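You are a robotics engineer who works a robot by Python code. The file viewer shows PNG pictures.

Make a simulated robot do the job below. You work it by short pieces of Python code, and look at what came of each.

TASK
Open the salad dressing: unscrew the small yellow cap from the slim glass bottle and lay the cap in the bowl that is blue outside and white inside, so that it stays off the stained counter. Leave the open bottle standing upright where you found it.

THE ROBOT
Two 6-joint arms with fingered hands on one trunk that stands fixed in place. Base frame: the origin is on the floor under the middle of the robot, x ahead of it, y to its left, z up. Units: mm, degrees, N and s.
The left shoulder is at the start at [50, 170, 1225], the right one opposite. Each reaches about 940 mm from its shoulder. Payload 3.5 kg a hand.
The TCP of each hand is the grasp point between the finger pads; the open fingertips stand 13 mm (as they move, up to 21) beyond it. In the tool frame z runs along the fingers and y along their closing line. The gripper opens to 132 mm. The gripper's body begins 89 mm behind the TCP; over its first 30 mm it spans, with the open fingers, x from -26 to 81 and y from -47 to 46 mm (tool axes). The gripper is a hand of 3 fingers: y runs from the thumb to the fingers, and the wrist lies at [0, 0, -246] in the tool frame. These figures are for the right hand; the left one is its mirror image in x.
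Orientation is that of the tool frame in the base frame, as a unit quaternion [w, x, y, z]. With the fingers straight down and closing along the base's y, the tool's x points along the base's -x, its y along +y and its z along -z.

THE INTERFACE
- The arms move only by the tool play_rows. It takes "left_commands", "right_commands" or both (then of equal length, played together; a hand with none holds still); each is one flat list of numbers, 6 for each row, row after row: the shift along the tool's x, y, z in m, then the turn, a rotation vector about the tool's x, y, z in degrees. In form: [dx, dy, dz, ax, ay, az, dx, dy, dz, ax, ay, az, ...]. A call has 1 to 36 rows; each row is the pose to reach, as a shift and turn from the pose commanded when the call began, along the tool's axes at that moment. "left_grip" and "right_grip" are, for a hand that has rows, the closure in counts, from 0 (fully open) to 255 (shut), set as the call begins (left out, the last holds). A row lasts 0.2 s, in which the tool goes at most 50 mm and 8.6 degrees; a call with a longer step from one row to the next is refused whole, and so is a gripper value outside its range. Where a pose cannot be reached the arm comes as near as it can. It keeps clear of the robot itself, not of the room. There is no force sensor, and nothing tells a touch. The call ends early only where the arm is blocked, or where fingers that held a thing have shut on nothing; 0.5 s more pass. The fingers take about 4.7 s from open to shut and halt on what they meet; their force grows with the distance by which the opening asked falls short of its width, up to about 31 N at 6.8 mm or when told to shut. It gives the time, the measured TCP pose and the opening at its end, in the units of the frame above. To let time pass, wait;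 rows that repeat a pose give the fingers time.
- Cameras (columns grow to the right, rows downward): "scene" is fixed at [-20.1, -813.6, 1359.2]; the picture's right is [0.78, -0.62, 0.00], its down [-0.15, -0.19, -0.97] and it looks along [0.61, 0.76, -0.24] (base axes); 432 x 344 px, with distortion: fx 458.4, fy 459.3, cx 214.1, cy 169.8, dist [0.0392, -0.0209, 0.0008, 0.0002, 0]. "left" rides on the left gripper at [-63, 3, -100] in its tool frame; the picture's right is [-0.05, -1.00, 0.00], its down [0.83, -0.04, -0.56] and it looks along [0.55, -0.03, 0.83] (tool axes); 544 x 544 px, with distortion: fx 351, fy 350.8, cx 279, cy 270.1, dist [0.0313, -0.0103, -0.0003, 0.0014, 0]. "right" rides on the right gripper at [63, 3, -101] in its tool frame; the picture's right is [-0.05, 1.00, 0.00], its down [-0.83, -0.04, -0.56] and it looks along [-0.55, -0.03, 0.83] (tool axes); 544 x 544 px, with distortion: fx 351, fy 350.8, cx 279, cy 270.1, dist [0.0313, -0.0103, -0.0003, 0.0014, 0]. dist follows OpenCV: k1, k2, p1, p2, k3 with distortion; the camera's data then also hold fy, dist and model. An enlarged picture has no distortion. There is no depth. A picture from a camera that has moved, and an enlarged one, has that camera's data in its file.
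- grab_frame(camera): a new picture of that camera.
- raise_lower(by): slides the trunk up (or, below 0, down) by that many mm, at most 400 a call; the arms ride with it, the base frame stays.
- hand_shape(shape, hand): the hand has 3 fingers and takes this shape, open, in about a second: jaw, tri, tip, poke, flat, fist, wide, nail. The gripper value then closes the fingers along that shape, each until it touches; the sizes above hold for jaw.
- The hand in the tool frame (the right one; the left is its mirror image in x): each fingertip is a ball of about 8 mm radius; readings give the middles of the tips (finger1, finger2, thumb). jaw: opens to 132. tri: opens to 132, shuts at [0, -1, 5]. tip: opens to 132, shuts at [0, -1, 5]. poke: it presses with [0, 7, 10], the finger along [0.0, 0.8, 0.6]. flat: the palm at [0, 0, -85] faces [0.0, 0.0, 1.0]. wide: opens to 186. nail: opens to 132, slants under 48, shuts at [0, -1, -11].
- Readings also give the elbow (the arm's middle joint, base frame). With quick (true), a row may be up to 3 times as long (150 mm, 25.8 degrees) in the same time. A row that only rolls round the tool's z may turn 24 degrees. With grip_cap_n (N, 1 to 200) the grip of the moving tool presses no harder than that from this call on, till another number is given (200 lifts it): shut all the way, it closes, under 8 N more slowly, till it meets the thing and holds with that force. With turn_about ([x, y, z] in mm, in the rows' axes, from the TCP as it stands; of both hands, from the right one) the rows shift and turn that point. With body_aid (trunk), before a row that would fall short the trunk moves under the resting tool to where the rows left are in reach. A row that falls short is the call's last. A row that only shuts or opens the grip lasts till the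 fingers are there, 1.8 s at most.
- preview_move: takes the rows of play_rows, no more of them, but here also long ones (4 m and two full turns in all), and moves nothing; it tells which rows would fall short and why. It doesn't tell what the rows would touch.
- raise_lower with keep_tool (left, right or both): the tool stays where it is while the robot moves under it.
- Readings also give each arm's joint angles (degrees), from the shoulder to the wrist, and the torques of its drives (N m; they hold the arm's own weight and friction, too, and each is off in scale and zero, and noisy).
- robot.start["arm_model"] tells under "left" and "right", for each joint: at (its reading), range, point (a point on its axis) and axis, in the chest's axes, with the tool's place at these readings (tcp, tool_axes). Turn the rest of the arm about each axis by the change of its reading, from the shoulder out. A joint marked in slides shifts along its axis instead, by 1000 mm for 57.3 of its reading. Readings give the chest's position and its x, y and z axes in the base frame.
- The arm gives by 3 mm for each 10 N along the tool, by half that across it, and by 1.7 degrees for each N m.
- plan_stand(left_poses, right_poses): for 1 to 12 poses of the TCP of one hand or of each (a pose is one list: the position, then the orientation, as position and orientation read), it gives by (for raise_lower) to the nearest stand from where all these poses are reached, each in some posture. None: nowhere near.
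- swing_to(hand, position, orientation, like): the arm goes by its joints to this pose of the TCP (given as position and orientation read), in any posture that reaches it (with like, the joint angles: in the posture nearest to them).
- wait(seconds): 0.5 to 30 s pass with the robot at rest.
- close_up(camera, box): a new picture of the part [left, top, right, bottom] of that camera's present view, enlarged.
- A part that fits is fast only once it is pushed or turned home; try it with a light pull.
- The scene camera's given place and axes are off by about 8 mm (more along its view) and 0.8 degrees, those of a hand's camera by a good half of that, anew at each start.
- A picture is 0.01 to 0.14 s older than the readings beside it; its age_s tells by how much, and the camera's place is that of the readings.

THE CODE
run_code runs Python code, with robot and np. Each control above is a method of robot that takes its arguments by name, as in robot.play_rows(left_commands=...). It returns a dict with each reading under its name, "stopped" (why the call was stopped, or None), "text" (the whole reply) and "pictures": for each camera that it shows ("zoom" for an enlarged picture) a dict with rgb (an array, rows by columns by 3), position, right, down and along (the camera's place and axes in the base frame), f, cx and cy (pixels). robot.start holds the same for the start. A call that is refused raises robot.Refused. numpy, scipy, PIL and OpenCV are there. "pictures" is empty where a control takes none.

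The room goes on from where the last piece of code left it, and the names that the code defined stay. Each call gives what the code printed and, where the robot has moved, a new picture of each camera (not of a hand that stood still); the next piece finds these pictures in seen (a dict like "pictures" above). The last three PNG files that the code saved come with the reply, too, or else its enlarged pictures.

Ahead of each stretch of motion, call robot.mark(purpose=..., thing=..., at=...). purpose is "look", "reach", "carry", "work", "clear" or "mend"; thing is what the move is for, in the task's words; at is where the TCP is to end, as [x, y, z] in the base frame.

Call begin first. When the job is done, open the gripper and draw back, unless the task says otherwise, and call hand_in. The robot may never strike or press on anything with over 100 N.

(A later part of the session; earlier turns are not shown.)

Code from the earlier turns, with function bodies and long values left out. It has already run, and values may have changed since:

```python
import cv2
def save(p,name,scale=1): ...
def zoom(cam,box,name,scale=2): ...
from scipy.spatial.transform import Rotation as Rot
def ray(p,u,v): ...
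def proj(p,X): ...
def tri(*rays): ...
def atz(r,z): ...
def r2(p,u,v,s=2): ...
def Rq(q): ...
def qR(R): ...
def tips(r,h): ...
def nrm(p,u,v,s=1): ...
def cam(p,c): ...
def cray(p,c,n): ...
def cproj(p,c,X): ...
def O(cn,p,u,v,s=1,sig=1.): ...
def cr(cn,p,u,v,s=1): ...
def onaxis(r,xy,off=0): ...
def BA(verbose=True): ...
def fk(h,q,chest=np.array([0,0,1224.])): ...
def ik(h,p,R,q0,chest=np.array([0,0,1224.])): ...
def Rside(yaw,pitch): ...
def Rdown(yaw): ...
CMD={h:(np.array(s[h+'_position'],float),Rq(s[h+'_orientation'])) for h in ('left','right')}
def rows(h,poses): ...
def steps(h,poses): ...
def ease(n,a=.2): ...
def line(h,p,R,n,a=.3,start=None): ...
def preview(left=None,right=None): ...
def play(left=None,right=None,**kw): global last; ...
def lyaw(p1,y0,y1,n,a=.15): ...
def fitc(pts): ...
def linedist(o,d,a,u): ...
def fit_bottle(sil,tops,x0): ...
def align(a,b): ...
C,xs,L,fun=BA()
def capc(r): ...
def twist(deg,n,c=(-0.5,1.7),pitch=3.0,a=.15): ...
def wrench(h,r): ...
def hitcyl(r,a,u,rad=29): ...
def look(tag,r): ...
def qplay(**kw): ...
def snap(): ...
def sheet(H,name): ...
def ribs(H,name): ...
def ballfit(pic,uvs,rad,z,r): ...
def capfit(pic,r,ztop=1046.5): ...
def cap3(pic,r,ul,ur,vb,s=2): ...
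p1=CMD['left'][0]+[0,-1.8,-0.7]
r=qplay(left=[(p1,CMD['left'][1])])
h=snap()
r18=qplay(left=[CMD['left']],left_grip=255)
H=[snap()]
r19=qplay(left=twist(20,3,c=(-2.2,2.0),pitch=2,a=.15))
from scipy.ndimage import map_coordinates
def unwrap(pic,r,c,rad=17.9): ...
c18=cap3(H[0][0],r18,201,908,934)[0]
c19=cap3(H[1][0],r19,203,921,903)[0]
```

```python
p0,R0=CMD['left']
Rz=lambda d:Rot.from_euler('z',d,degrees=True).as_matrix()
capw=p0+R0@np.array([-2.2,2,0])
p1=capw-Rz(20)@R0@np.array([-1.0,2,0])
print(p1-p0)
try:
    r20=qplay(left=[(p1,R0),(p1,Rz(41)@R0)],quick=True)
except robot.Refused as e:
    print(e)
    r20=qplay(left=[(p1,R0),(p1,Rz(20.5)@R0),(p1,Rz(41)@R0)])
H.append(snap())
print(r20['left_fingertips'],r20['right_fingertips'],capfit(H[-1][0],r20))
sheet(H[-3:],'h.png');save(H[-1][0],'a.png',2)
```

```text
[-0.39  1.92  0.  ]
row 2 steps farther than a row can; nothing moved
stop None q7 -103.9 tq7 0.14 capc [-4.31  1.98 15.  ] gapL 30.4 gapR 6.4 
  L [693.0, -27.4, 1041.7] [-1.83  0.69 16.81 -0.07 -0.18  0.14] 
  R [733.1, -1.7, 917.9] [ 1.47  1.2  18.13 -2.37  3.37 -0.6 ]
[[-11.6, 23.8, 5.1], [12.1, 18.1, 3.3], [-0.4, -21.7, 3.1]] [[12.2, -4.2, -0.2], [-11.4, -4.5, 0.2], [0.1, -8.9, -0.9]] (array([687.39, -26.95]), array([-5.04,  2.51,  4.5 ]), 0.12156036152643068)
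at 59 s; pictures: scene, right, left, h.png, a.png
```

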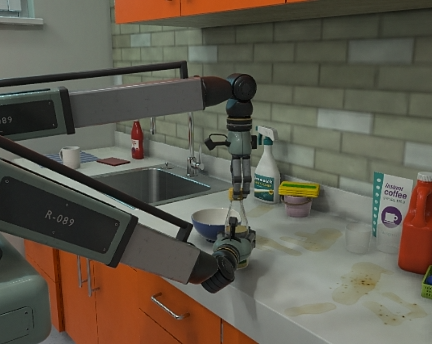

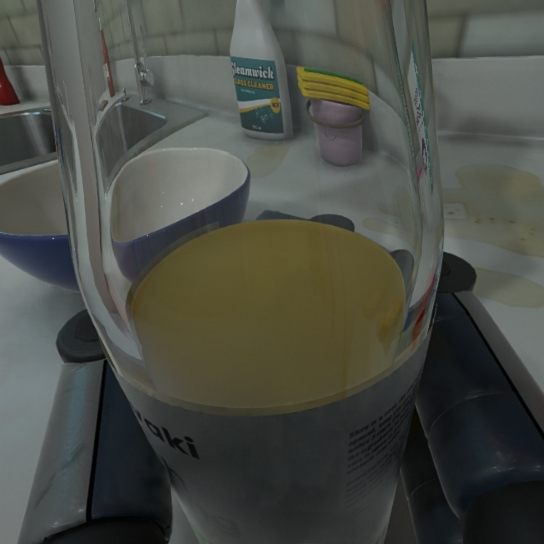

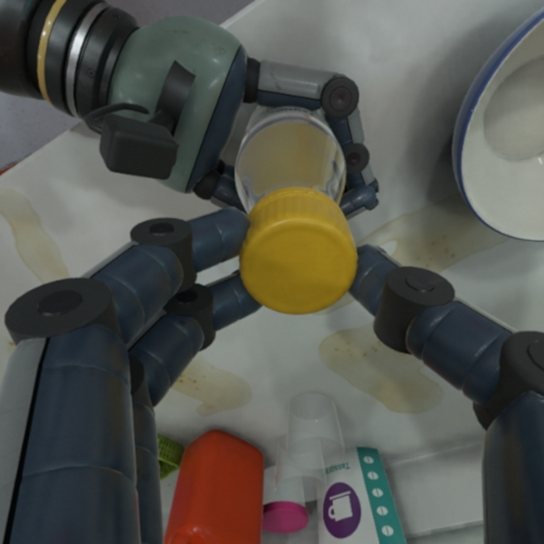

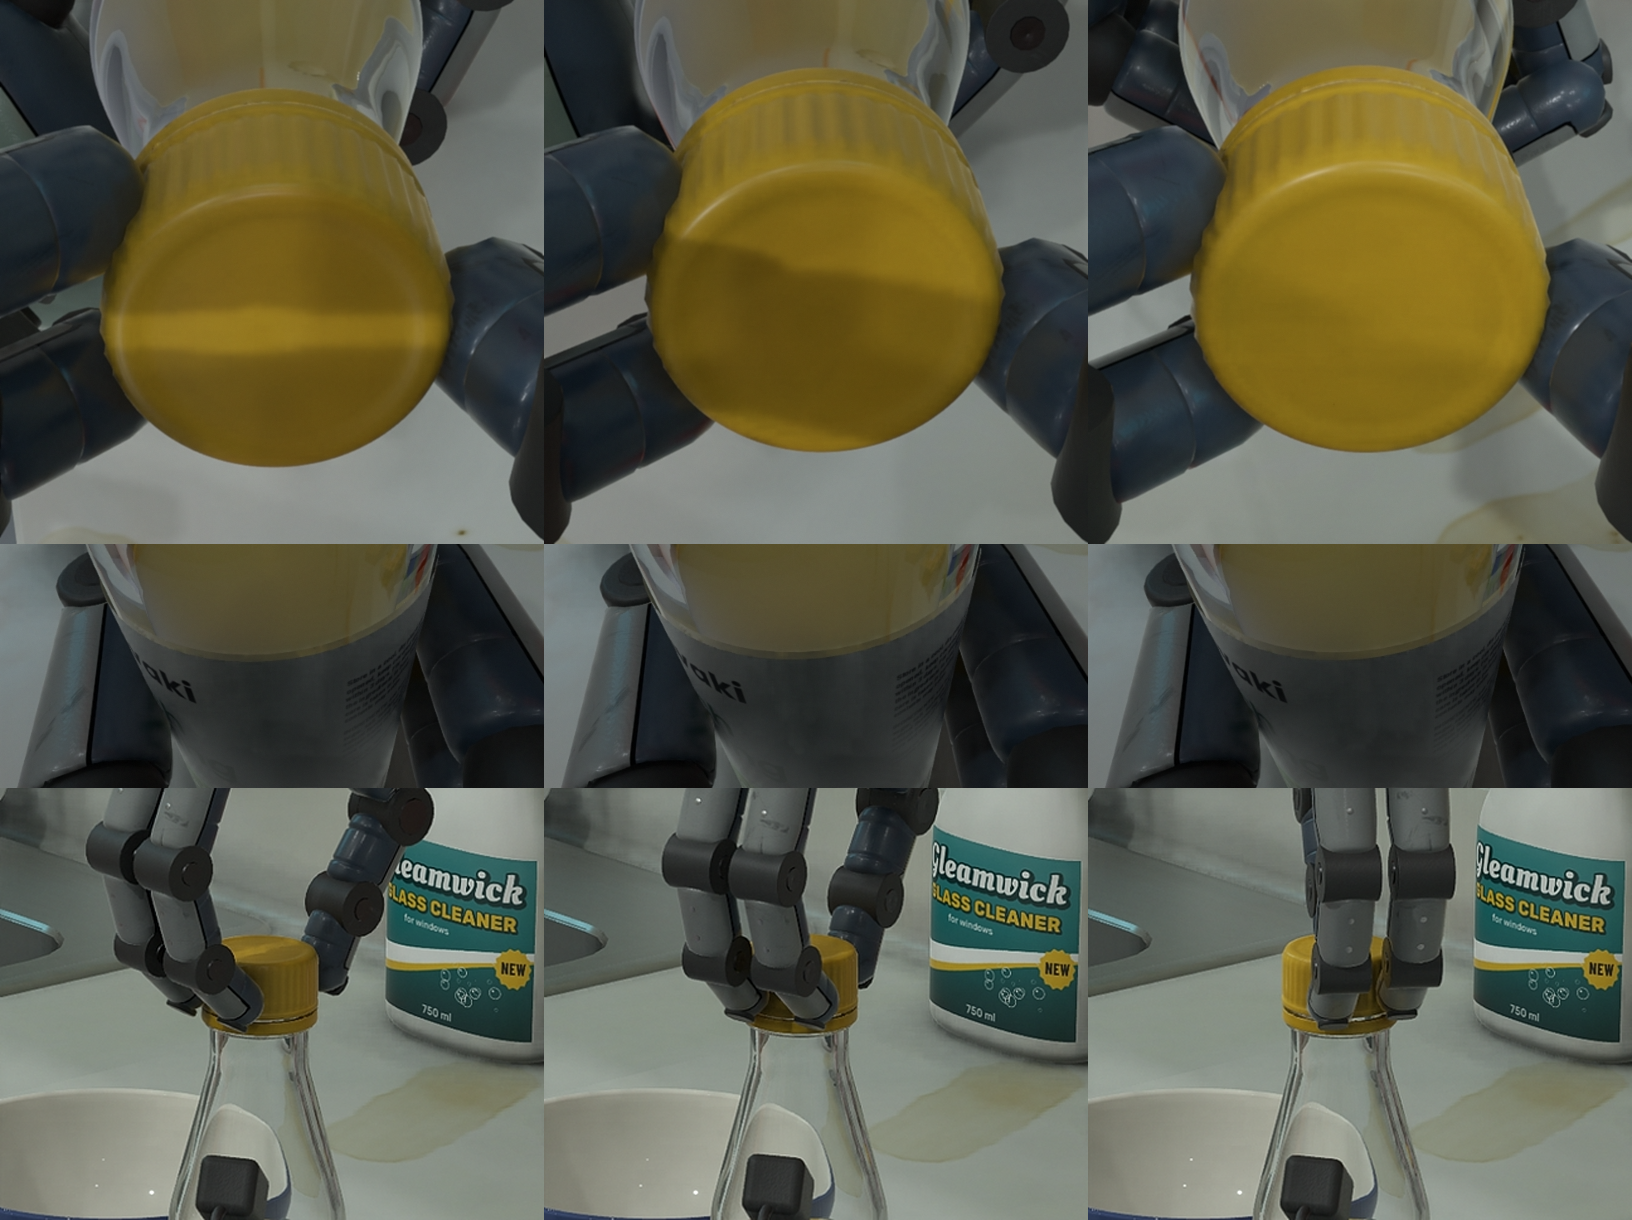

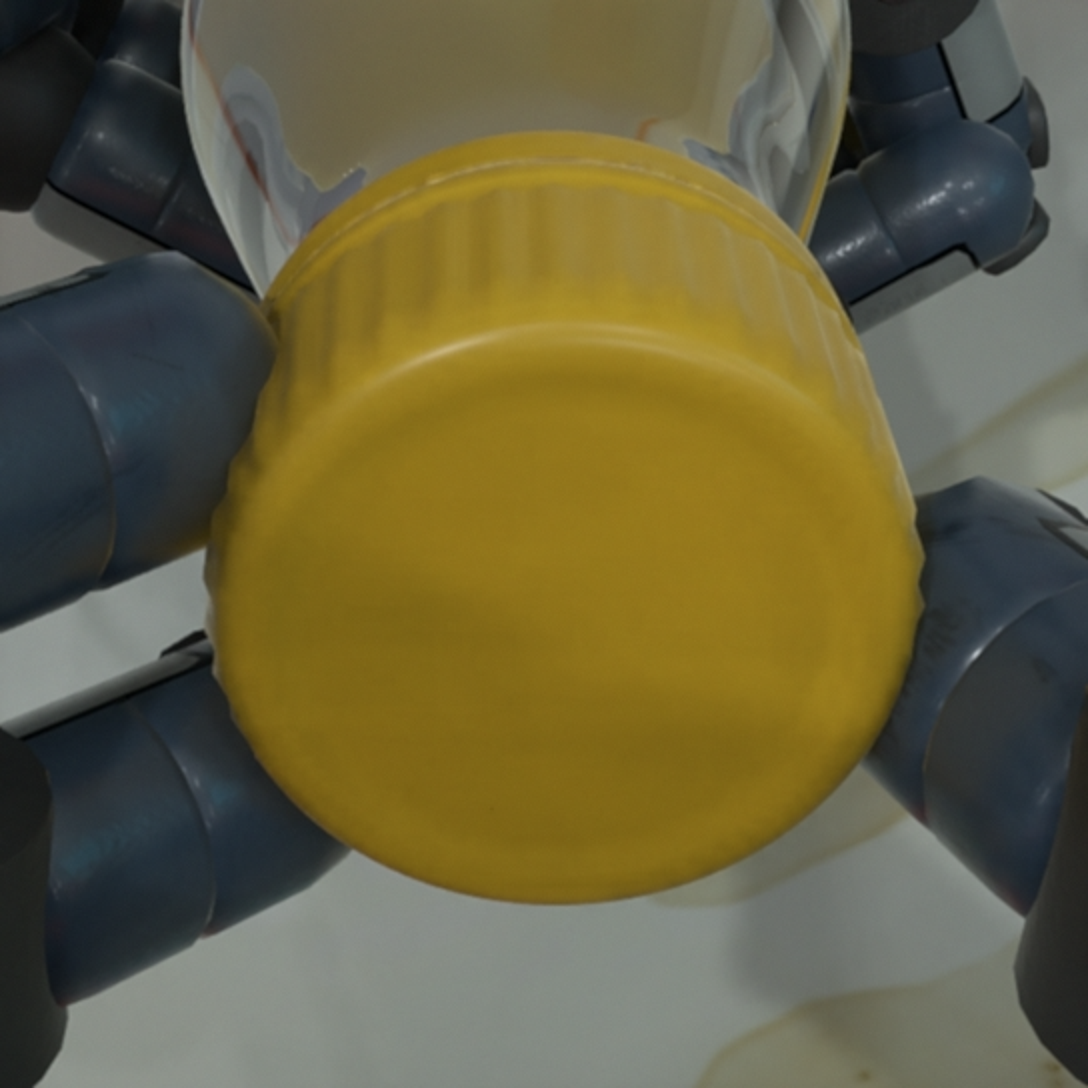

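```python
c=(-4.8,2.4)
p0,R0=CMD['left'];d=np.array([690.4,-28.3,0])-(p0+R0@np.array([*c,0]));d[2]=1.0;print(d)
Ll=twist(273,36,c=c,pitch=3.6,a=.1)
Ll=[(p+d*min(1,(i+1)/6),R) for i,(p,R) in enumerate(Ll)]
print(steps('left',Ll))
robot.mark(purpose='work',thing='unscrew the small yellow cap',at=[float(v) for v in Ll[-1][0]])
r21=qplay(left=Ll);H.append(snap())
print(r21['left_fingertips'],CMD['left'][0])
sheet(H[-3:],'h.png');save(np.hstack([H[-2][2]['rgb'][80:240,130:300],H[-1][2]['rgb'][80:240,130:300]]),'c.png',5)
```

```text
[ 2.88 -0.43  1.  ]
(np.float64(0.7929858288254348), np.float64(8.42592592592596))
stop None q7 170.2 tq7 0.05 capc [-3.85  2.1  15.05] gapL 30.4 gapR 6.4 
  L [688.5, -33.4, 1044.7] [ 1.64 -1.61 18.    0.1   0.43  0.05] 
  R [734.5, -1.8, 917.2] [-0.08  2.28 19.03 -2.66  3.5  -0.34]
[[-11.6, 23.8, 5.1], [11.7, 19.1, 5.2], [-0.4, -21.7, 3.1]] [ 690.27  -33.66 1043.54]
at 66 s; pictures: scene, right, left, h.png, c.png
```

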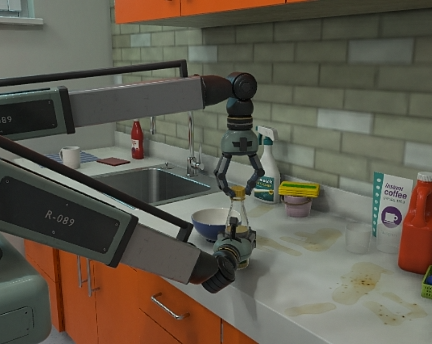

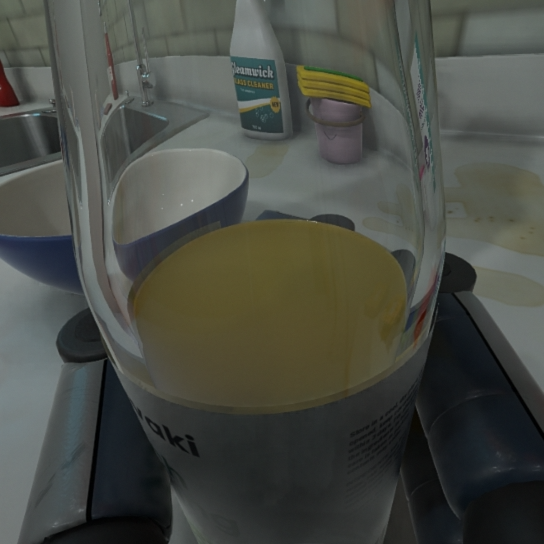

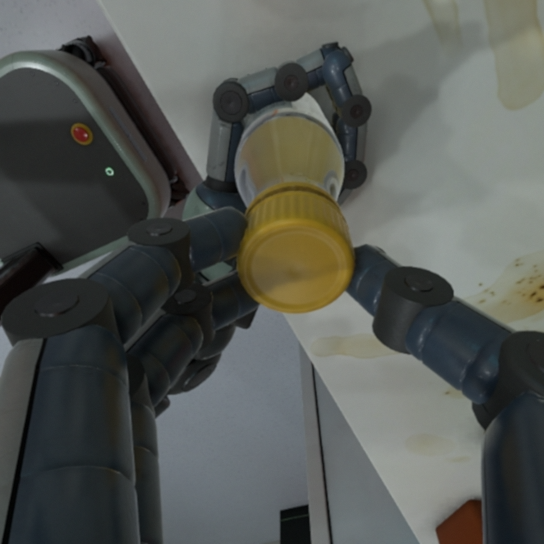

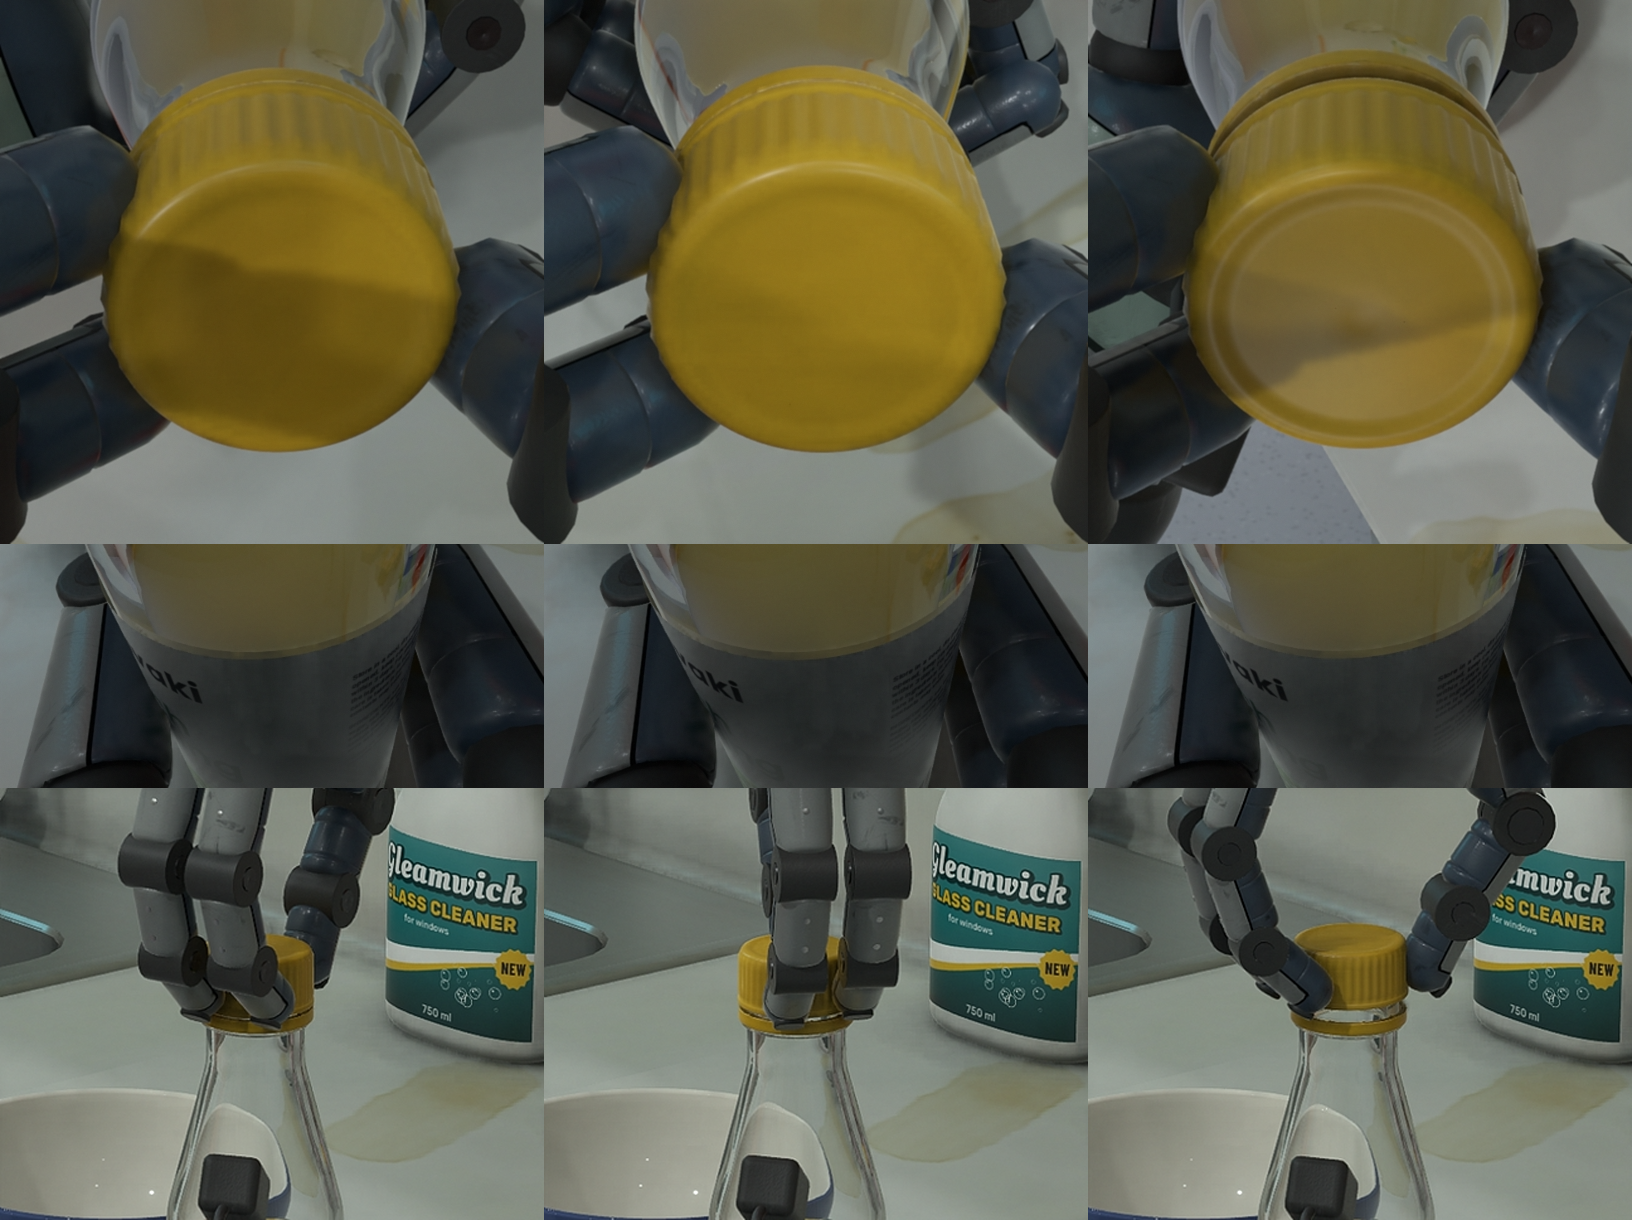

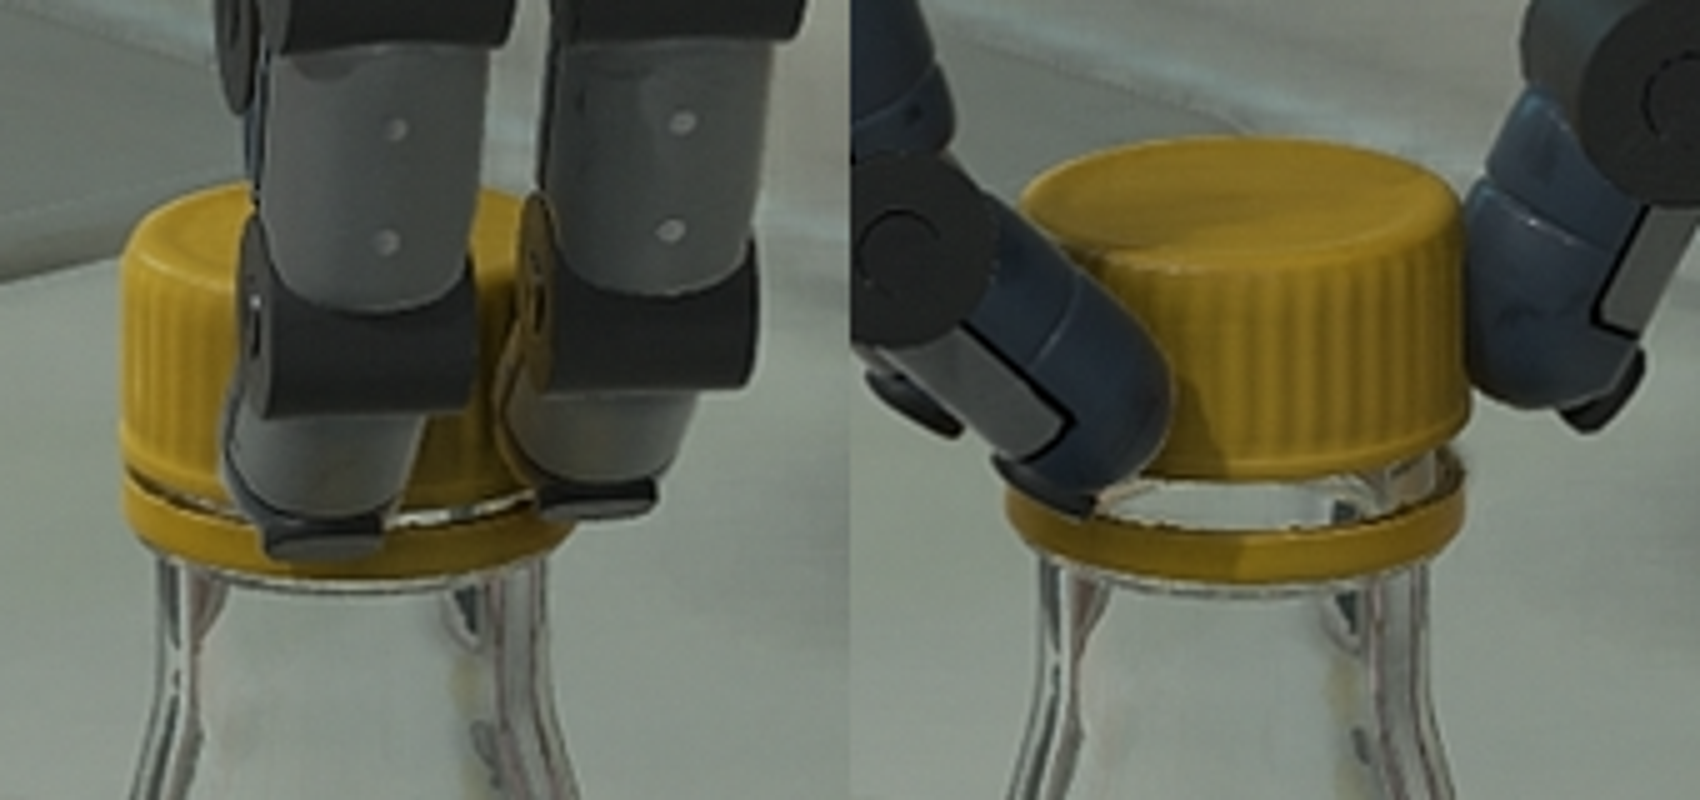

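```python
robot.mark(purpose='carry',thing='small yellow cap, off the bottle',at=[689,-33,1085])
r22=qplay(left=line('left',CMD['left'][0]+[-.3,.4,7],None,3));H.append(snap())
sheet(H[-2:],'h.png')
```

```text
stop None q7 170.2 tq7 0.04 capc [-3.85  2.1  15.05] gapL 30.4 gapR 6.4 
  L [689.1, -34.9, 1051.6] [ 1.94 -1.21 19.24  0.21  0.55  0.04] 
  R [734.5, -1.6, 917.2] [-0.47  1.92 19.06 -2.6   3.48 -0.39]
at 67 s; pictures: scene, left, h.png
```

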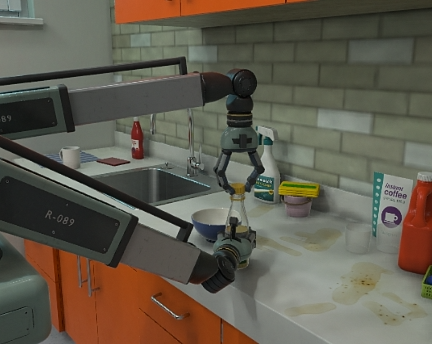

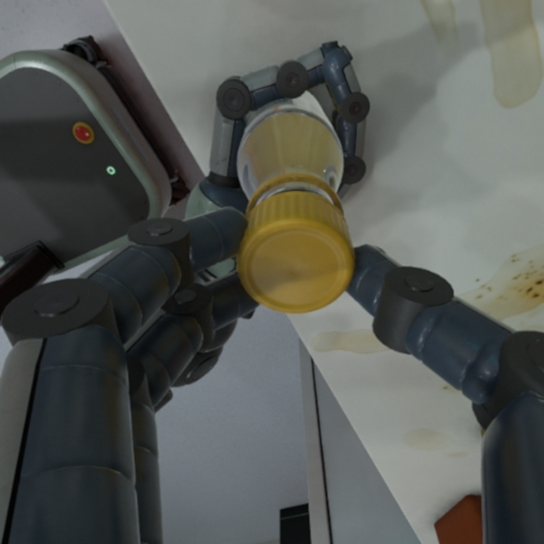

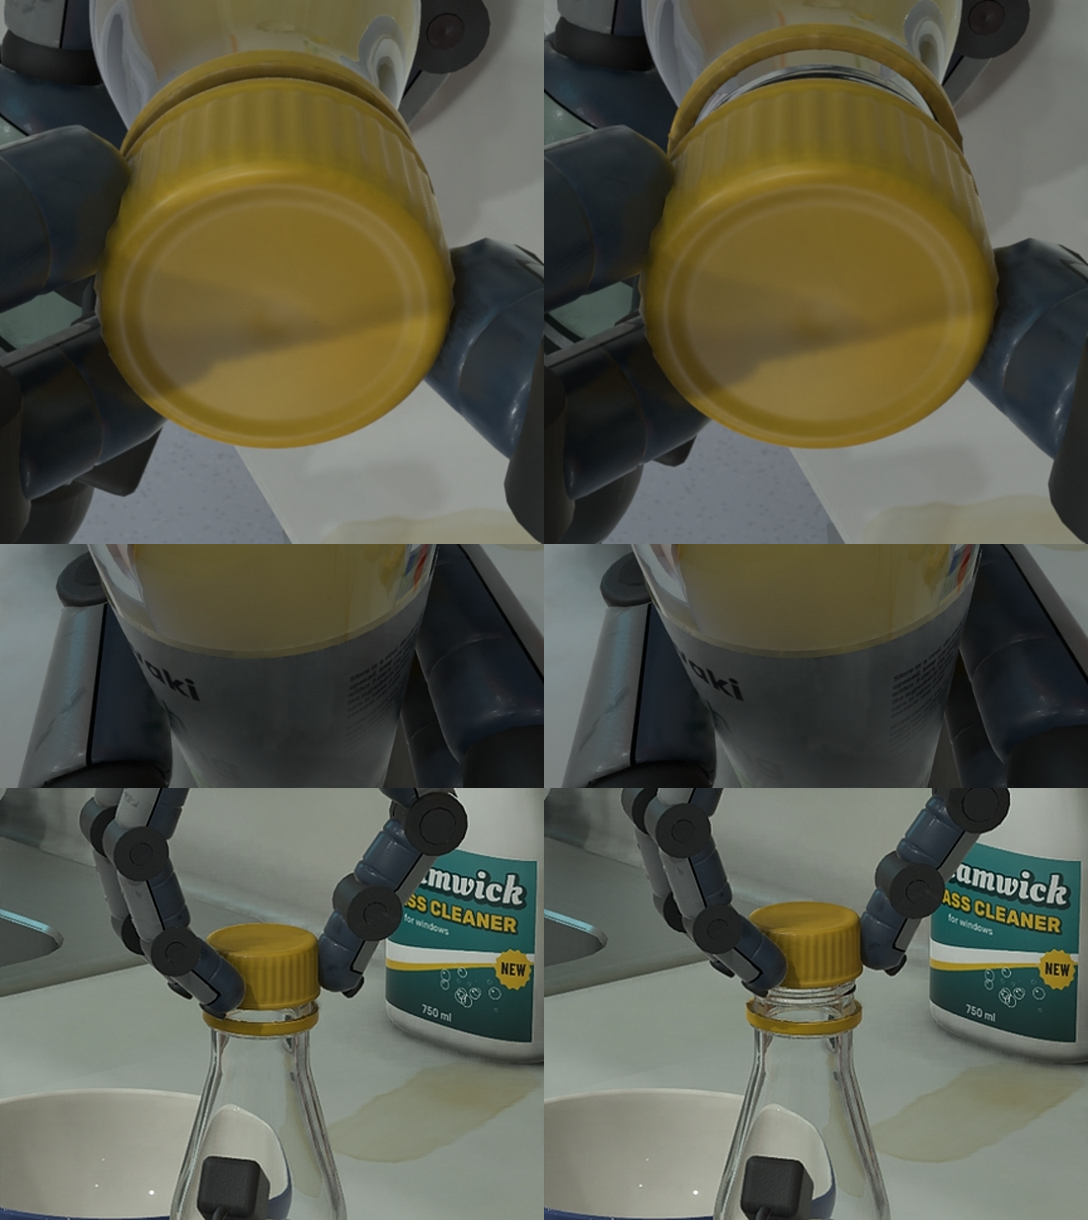

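```python
from scipy.interpolate import CubicSpline
p0,R0=CMD['left']
RB=Rot.from_euler('y',-5.2,degrees=True).as_matrix()@Rdown(0)
capb=np.array([-4.5,2.4,11.])
offL=np.array([-1.2,0.3,0.8])
pB=np.array([756.5,134.4,860+22])-RB@capb-offL
def bez(P,n,a=.2):
    t=np.linspace(0,1,400)[:,None];from math import comb
    k=len(P)-1;X=sum(comb(k,i)*t**i*(1-t)**(k-i)*np.array(P[i],float) for i in range(k+1))
    sL=np.concatenate([[0],np.cumsum(np.linalg.norm(np.diff(X,axis=0),axis=1))]);e=ease(n,a)*sL[-1]
    return np.stack([np.interp(e,sL,X[:,j]) for j in range(3)],1)
N=22
Pp=bez([p0,p0+[0,0,45],p0+[0,10,65],[745,135,1080],pB+[0,0,110],pB],N,.25)
rv=Rot.from_matrix(R0.T@RB).as_rotvec();er=np.concatenate([np.zeros(4),ease(12,.25),np.ones(N-16)])
Ll=[(p,R0@Rot.from_rotvec(rv*t).as_matrix()) for p,t in zip(Pp,er)]
q=r22['left_joint angles'];ok=True
for p,R in Ll:
    q=ik('left',p+offL,R,q);print(p,q[3].round(2),q[6].round(1));ok&=q[3]<15.9
preview(left=Ll)
if ok:
    robot.mark(purpose='carry',thing='small yellow cap, into the blue and white bowl',at=[float(pB[0]),float(pB[1]),877.])
    r23=qplay(left=Ll)
    zl17=zoom('left',[140,100,440,400],'zl17.png')
    zs16=zoom('scene',[180,180,260,250],'zs16.png',3)
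```

```text
[ 689.97  -33.26 1052.38] 14.59 169.6
[ 689.99  -33.1  1057.91] 14.63 169.6
[ 690.23  -31.95 1067.04] 14.69 169.5
[ 691.64  -26.74 1078.63] 14.77 169.0
[ 695.73  -13.41 1087.15] 14.83 166.7
[ 701.86    5.25 1088.94] 14.86 161.6
[ 708.37   24.18 1085.86] 14.84 154.3
[ 714.83   42.37 1079.69] 14.8 145.8
[ 721.13   59.59 1071.06] 14.77 137.5
[ 727.18   75.58 1060.18] 14.74 129.2
[ 732.83   90.04 1047.16] 14.71 121.1
[ 737.92  102.58 1032.08] 14.69 113.1
[ 742.3   112.84 1015.17] 14.68 105.3
[745.83 120.62 996.8 ] 14.68 98.8
[748.48 126.   977.44] 14.73 94.9
[750.31 129.29 957.52] 14.82 93.4
[751.42 130.96 937.81] 14.93 93.3
[751.94 131.54 921.24] 15.02 93.3
[752.14 131.69 908.34] 15.1 93.2
[752.21 131.7  899.12] 15.17 93.2
[752.22 131.7  893.59] 15.2 93.2
[752.22 131.7  891.75] 15.22 93.2
left steps (np.float64(20.27004138872082), np.float64(6.910671786825495))
every row is in reach
left fingertips at the last pose, as now bent (base frame): [[764.0, 156.0, 889.0], [740.0, 151.0, 887.0], [752.0, 110.0, 890.0]]
stop None q7 93.7 tq7 0.04 capc [-3.85  2.1  15.05] gapL 30.4 gapR 6.4 
  L [751.8, 133.6, 892.3] [-2.23  0.26 18.4  -0.17 -0.31  0.02] 
  R [734.6, -1.4, 917.2] [-0.1   1.81 19.07 -2.63  3.56 -0.23]
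zl17.png (544, 544, 3) 639.8 252.7 308.0
zs16.png (343, 432, 3) 2255.3 186.8 -50.3
at 72 s; pictures: scene, left, zl17.png, zs16.png
```

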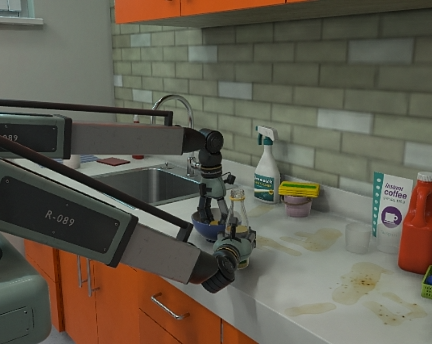

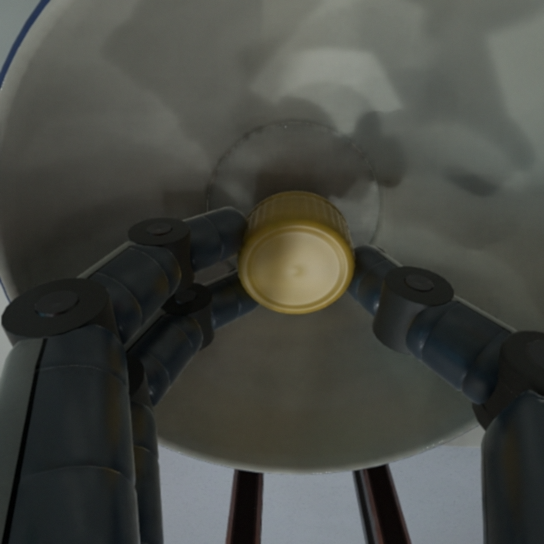

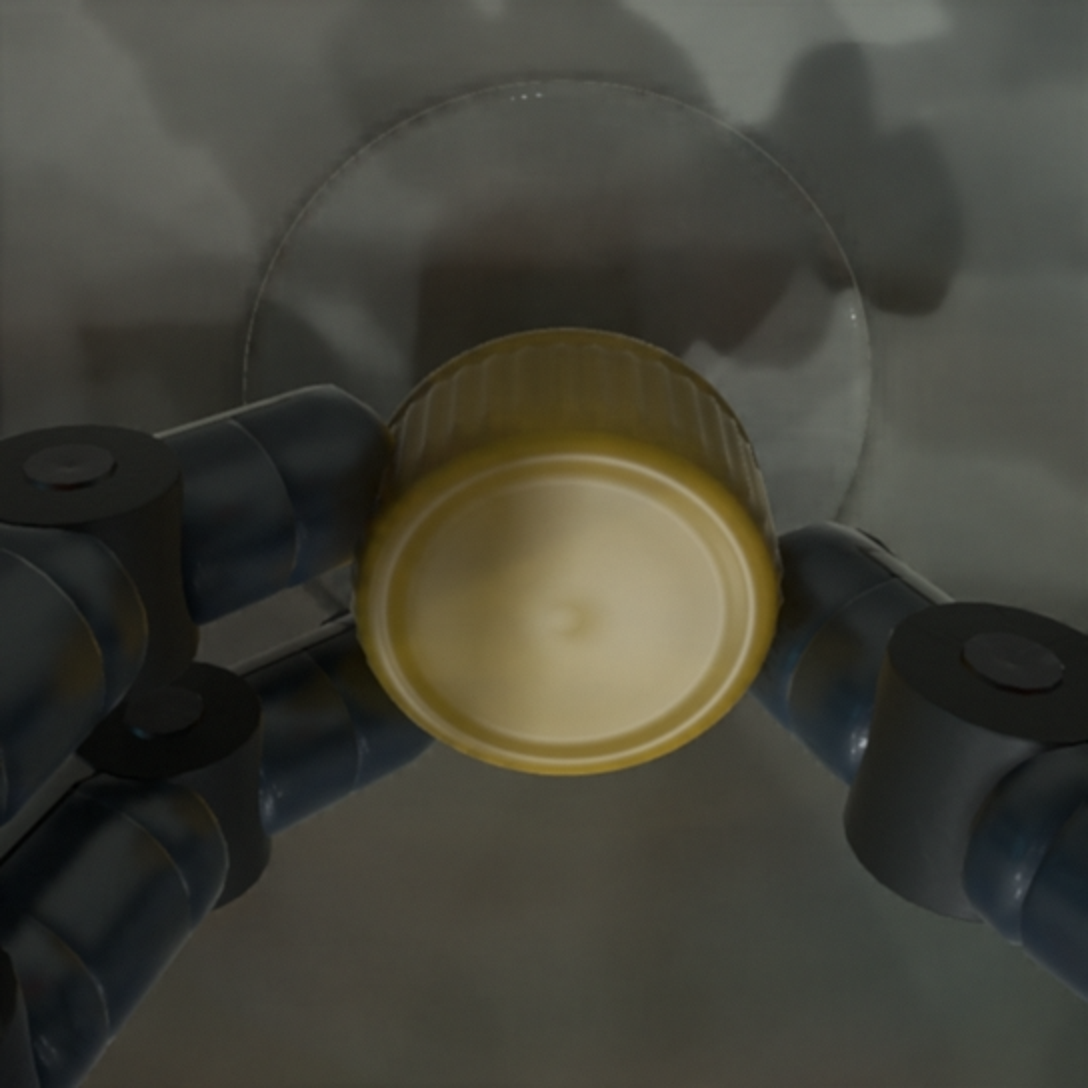

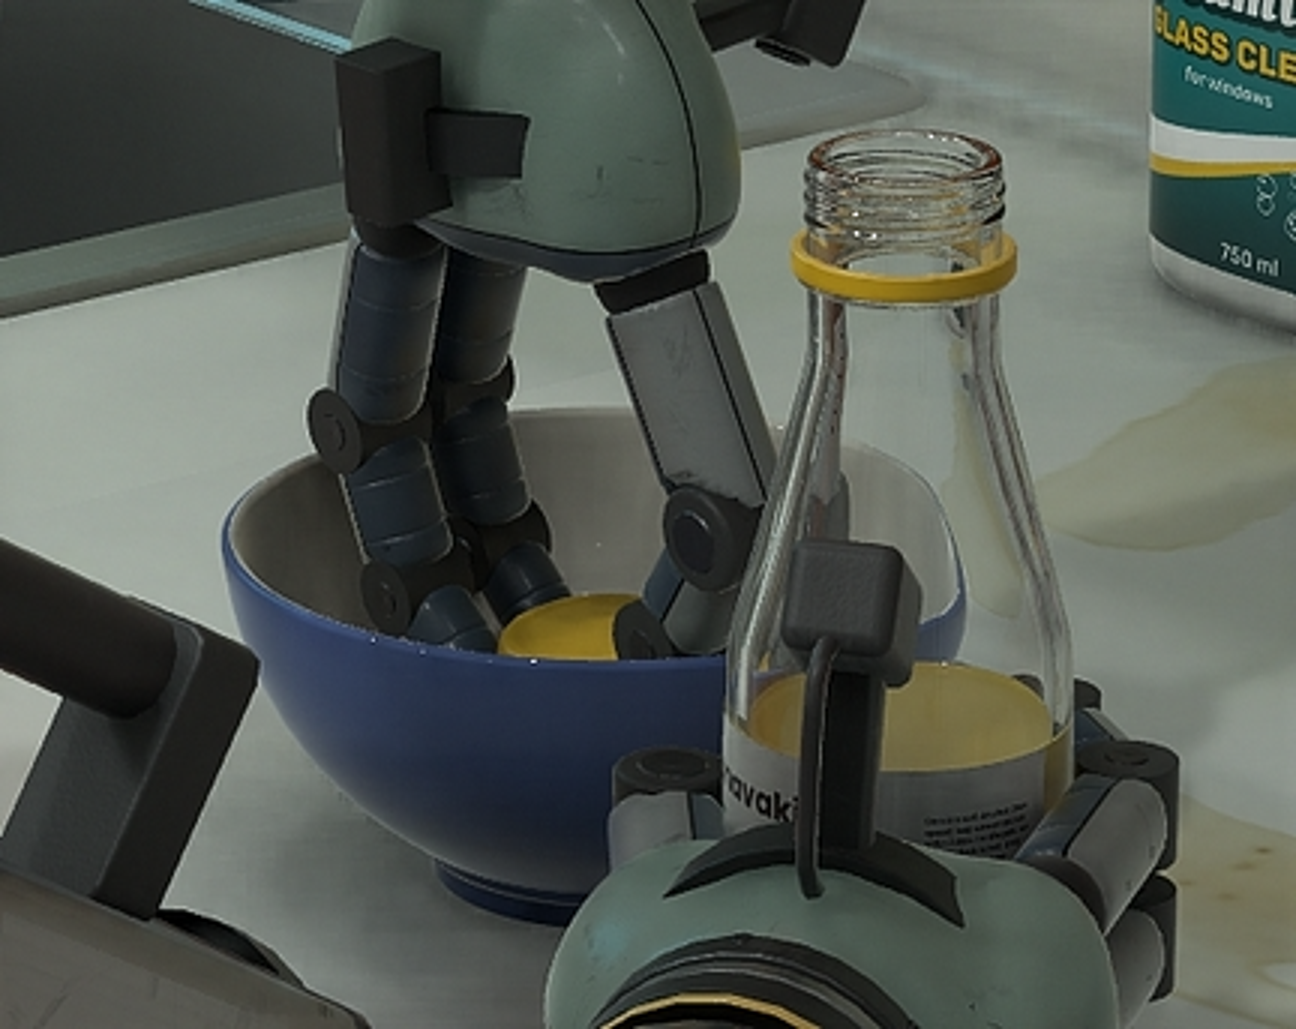

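```python
uv=[(246,390),(275,250),(360,150),(560,80),(740,133),(840,245),(873,380),(845,500)]
res=[]
for zz in (855,860,865):
    c_,e=fitc(np.array([atz(cr('left',zl17,u,v,2),zz) for u,v in uv]));res.append(c_);print(zz,c_,e)
res=np.array(res);zf=np.interp(34.0,res[::-1,2],[865,860,855]);cf=np.array([np.interp(zf,[855,860,865],res[:,k]) for k in (0,1)]);print('floor',zf,cf)
pm=np.array(r23['left_position']);tg=np.array([cf[0]-3.5,cf[1]-1,zf+16.0]);print(tg-pm)
if abs(zf-860)<4 and np.linalg.norm((tg-pm)[:2])<8:
    r=qplay(left=line('left',CMD['left'][0]+tg-pm,None,5))
    robot.mark(purpose='clear',thing='small yellow cap, laid in the bowl',at=[660,200,1080])
    r24=qplay(left=[CMD['left']],left_grip=172)
    zl18=zoom('left',[140,100,440,400],'zl18.png')
```

```text
855 [758.19 135.05  34.87] 0.2510843195122092
860 [759.95 135.35  33.6 ] 0.2418842788240596
865 [761.71 135.65  32.32] 0.23268423802155525
floor 858.41726099523 [759.39 135.25]
[  4.09   0.65 -17.88]
stop None q7 93.7 tq7 0.01 capc [-3.85  2.1  15.05] gapL 30.4 gapR 6.4 
  L [755.6, 132.7, 875.9] [-2.58  0.7  18.19 -0.3  -0.4  -0.02] 
  R [734.6, -1.4, 917.2] [-0.24  1.48 18.8  -2.56  3.46 -0.19]
stop None q7 93.7 tq7 0.02 capc [-0.89  1.45 22.47] gapL 43.5 gapR 6.4 
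  L [755.6, 132.9, 876.0] [-2.24 -0.02 19.46 -0.17 -0.2   0.  ] 
  R [734.5, -1.4, 917.2] [-0.29  1.55 18.57 -2.48  3.34 -0.23]
zl18.png (544, 544, 3) 639.8 252.7 308.0
at 75 s; pictures: scene, left, zl18.png
```

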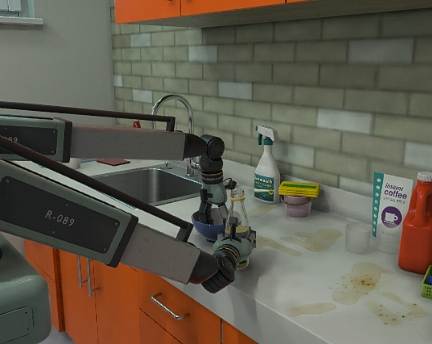

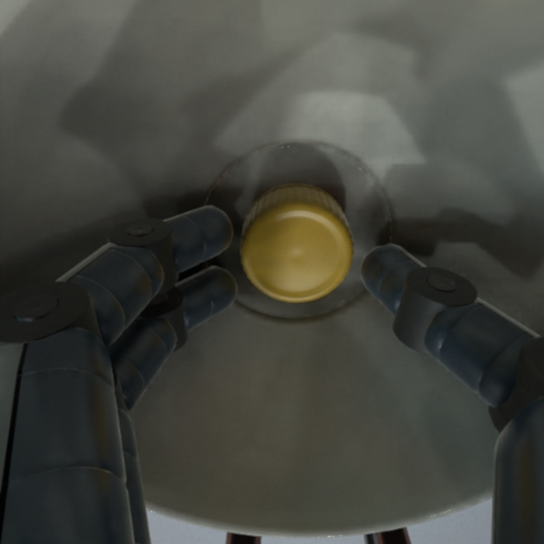

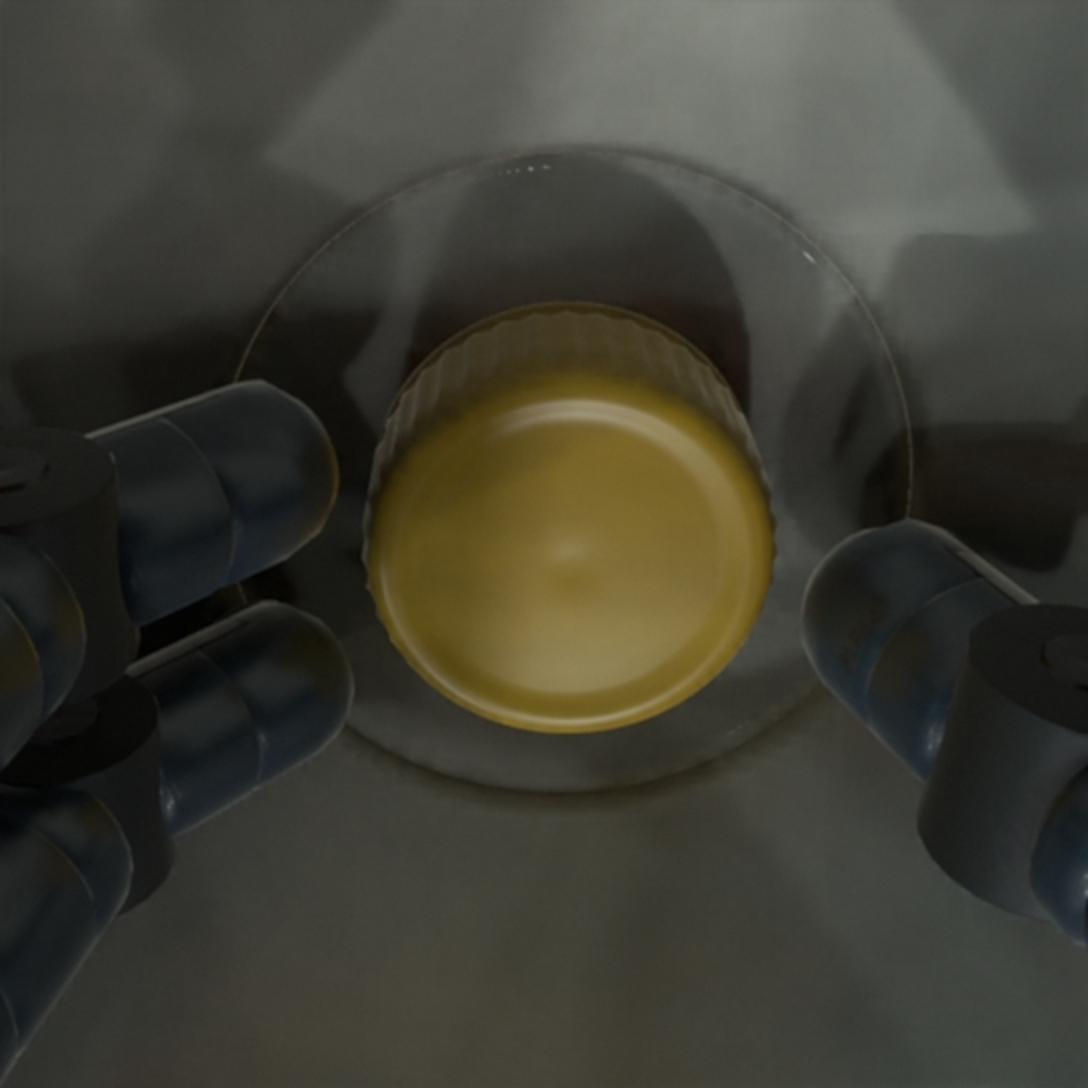

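```python
N=18
p0,R0=CMD['right']
here=np.array([689.4,-28.0]);dxy=np.array([788.6,-34.5])-here
p1=p0+np.array([*dxy,1.2])
Pp=bez([p0,p0+[0,0,19],p1+[0,0,18],p1],N,.35)
Rl=[(p,R0) for p in Pp]
pl,Rl0=CMD['left'];pe=np.array([735,165,1110.])
Pl=bez([pl,pl+[-3,0,120],pe],N,.25);RL=Rot.from_euler('y',-11,degrees=True).as_matrix()@Rdown(0)
rv=Rot.from_matrix(Rl0.T@RL).as_rotvec();er=np.concatenate([np.zeros(5),ease(N-5,.25)])
Ll=[(p,Rl0@Rot.from_rotvec(rv*t).as_matrix()) for p,t in zip(Pl,er)]
print(Pp-p0)
preview(left=Ll,right=Rl)
robot.mark(purpose='carry',thing='open bottle, back to where it was found',at=[float(v) for v in p1])
r25=qplay(left=Ll,right=Rl)
zs17=zoom('scene',[220,175,320,265],'zs17.png')
```

```text
[[ 0.05 -0.    0.73]
 [ 0.77 -0.05  2.81]
 [ 3.24 -0.21  5.51]
 [ 7.68 -0.5   8.09]
 [13.91 -0.91 10.3 ]
 [21.79 -1.43 12.11]
 [30.89 -2.02 13.42]
 [40.12 -2.63 14.18]
 [49.37 -3.24 14.47]
 [58.63 -3.84 14.33]
 [67.87 -4.45 13.73]
 [77.   -5.05 12.6 ]
 [84.92 -5.56 10.98]
 [91.21 -5.98  8.95]
 [95.76 -6.27  6.55]
 [98.35 -6.44  3.98]
 [99.14 -6.5   1.93]
 [99.2  -6.5   1.2 ]]
left steps (np.float64(17.79544834176667), np.float64(0.5948717948717958))
right steps (np.float64(9.2806645527499), np.float64(0.0))
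every row is in reach
left fingertips at the last pose, as now bent (base frame): [[746.0, 195.0, 1109.0], [723.0, 194.0, 1104.0], [735.0, 135.0, 1107.0]]
right fingertips at the last pose, as now bent (base frame): [[830.0, -4.0, 929.0], [831.0, -5.0, 905.0], [827.0, -1.0, 917.0]]
stop None q7 90.8 tq7 0.05 capc [-0.76  0.65 23.15] gapL 43.9 gapR 6.4 
  L [732.9, 165.6, 1110.6] [ 2.92 -0.18 19.45 -0.05  1.46  0.04] 
  R [831.4, -8.3, 918.7] [-0.28  1.4  25.36 -2.81  4.02 -0.31]
zs17.png (343, 432, 3) 1754.1 2.6 -19.8
at 79 s; pictures: scene, right, left, zs17.png
```

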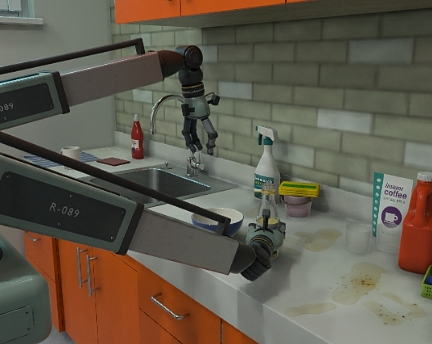

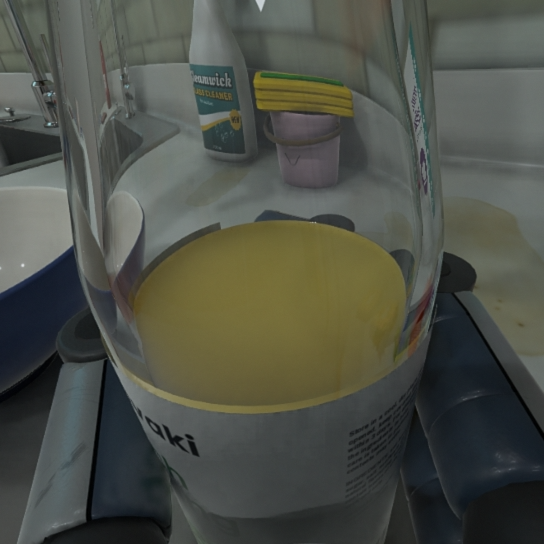

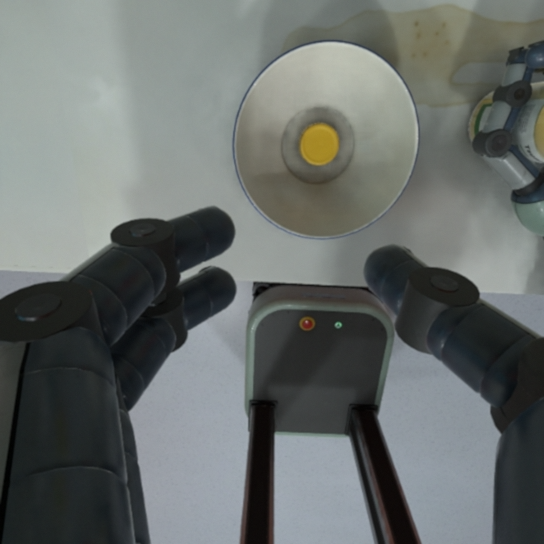

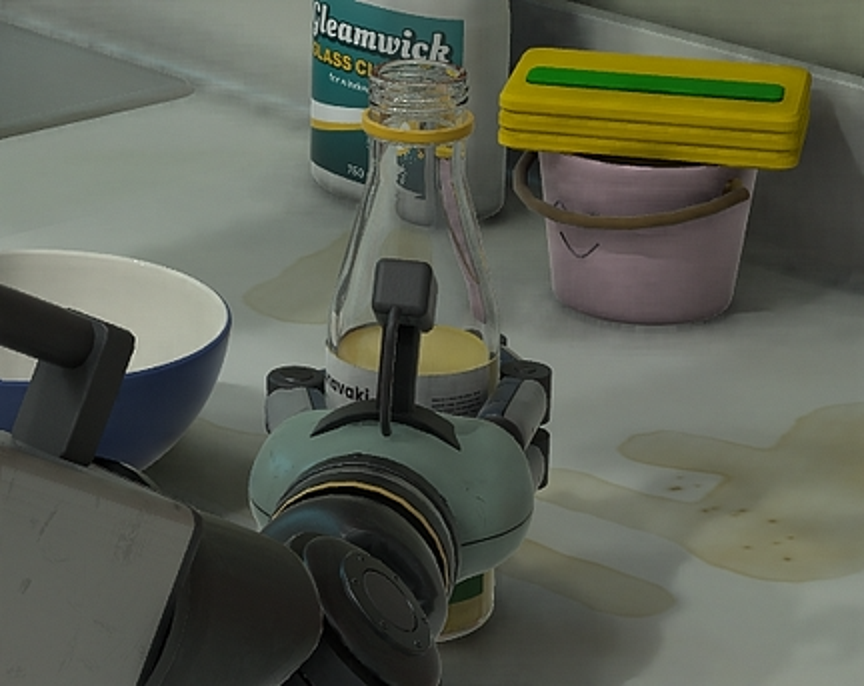

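```python
r=qplay(right=[(CMD['right'][0]+[1.0,-.3,-1.2],CMD['right'][1])])
robot.mark(purpose='clear',thing='open bottle',at=[680,-112,960])
r26=qplay(right=[CMD['right']]*2,left=[CMD['left']]*2,right_grip=90,left_grip=0)
print(r26['right_fingertips'],r26['clock'])
zs18=zoom('scene',[220,175,320,265],'zs18.png')
```

```text
stop None q7 90.8 tq7 0.06 capc [-0.76  0.65 23.15] gapL 43.9 gapR 6.4 
  L [733.1, 165.5, 1110.9] [ 3.57 -0.24 18.43 -0.03  1.49  0.06] 
  R [831.6, -8.3, 918.4] [-0.26  1.35 22.5  -2.82  3.96 -0.12]
stop None q7 90.8 tq7 0.04 capc [-2.38  0.27 66.63] gapL 130.9 gapR 83.8 
  L [733.3, 165.6, 1110.7] [ 3.06 -0.03 19.25 -0.1   1.45  0.02] 
  R [834.0, -9.3, 916.5] [-0.41  0.82 23.62 -2.66  3.8  -0.13]
[[11.7, 50.4, 5.0], [-11.7, 50.3, 4.6], [0.2, -51.8, 3.8]] 81.0
zs18.png (343, 432, 3) 1754.1 2.6 -19.8
at 81 s; pictures: scene, right, left, zs18.png
```

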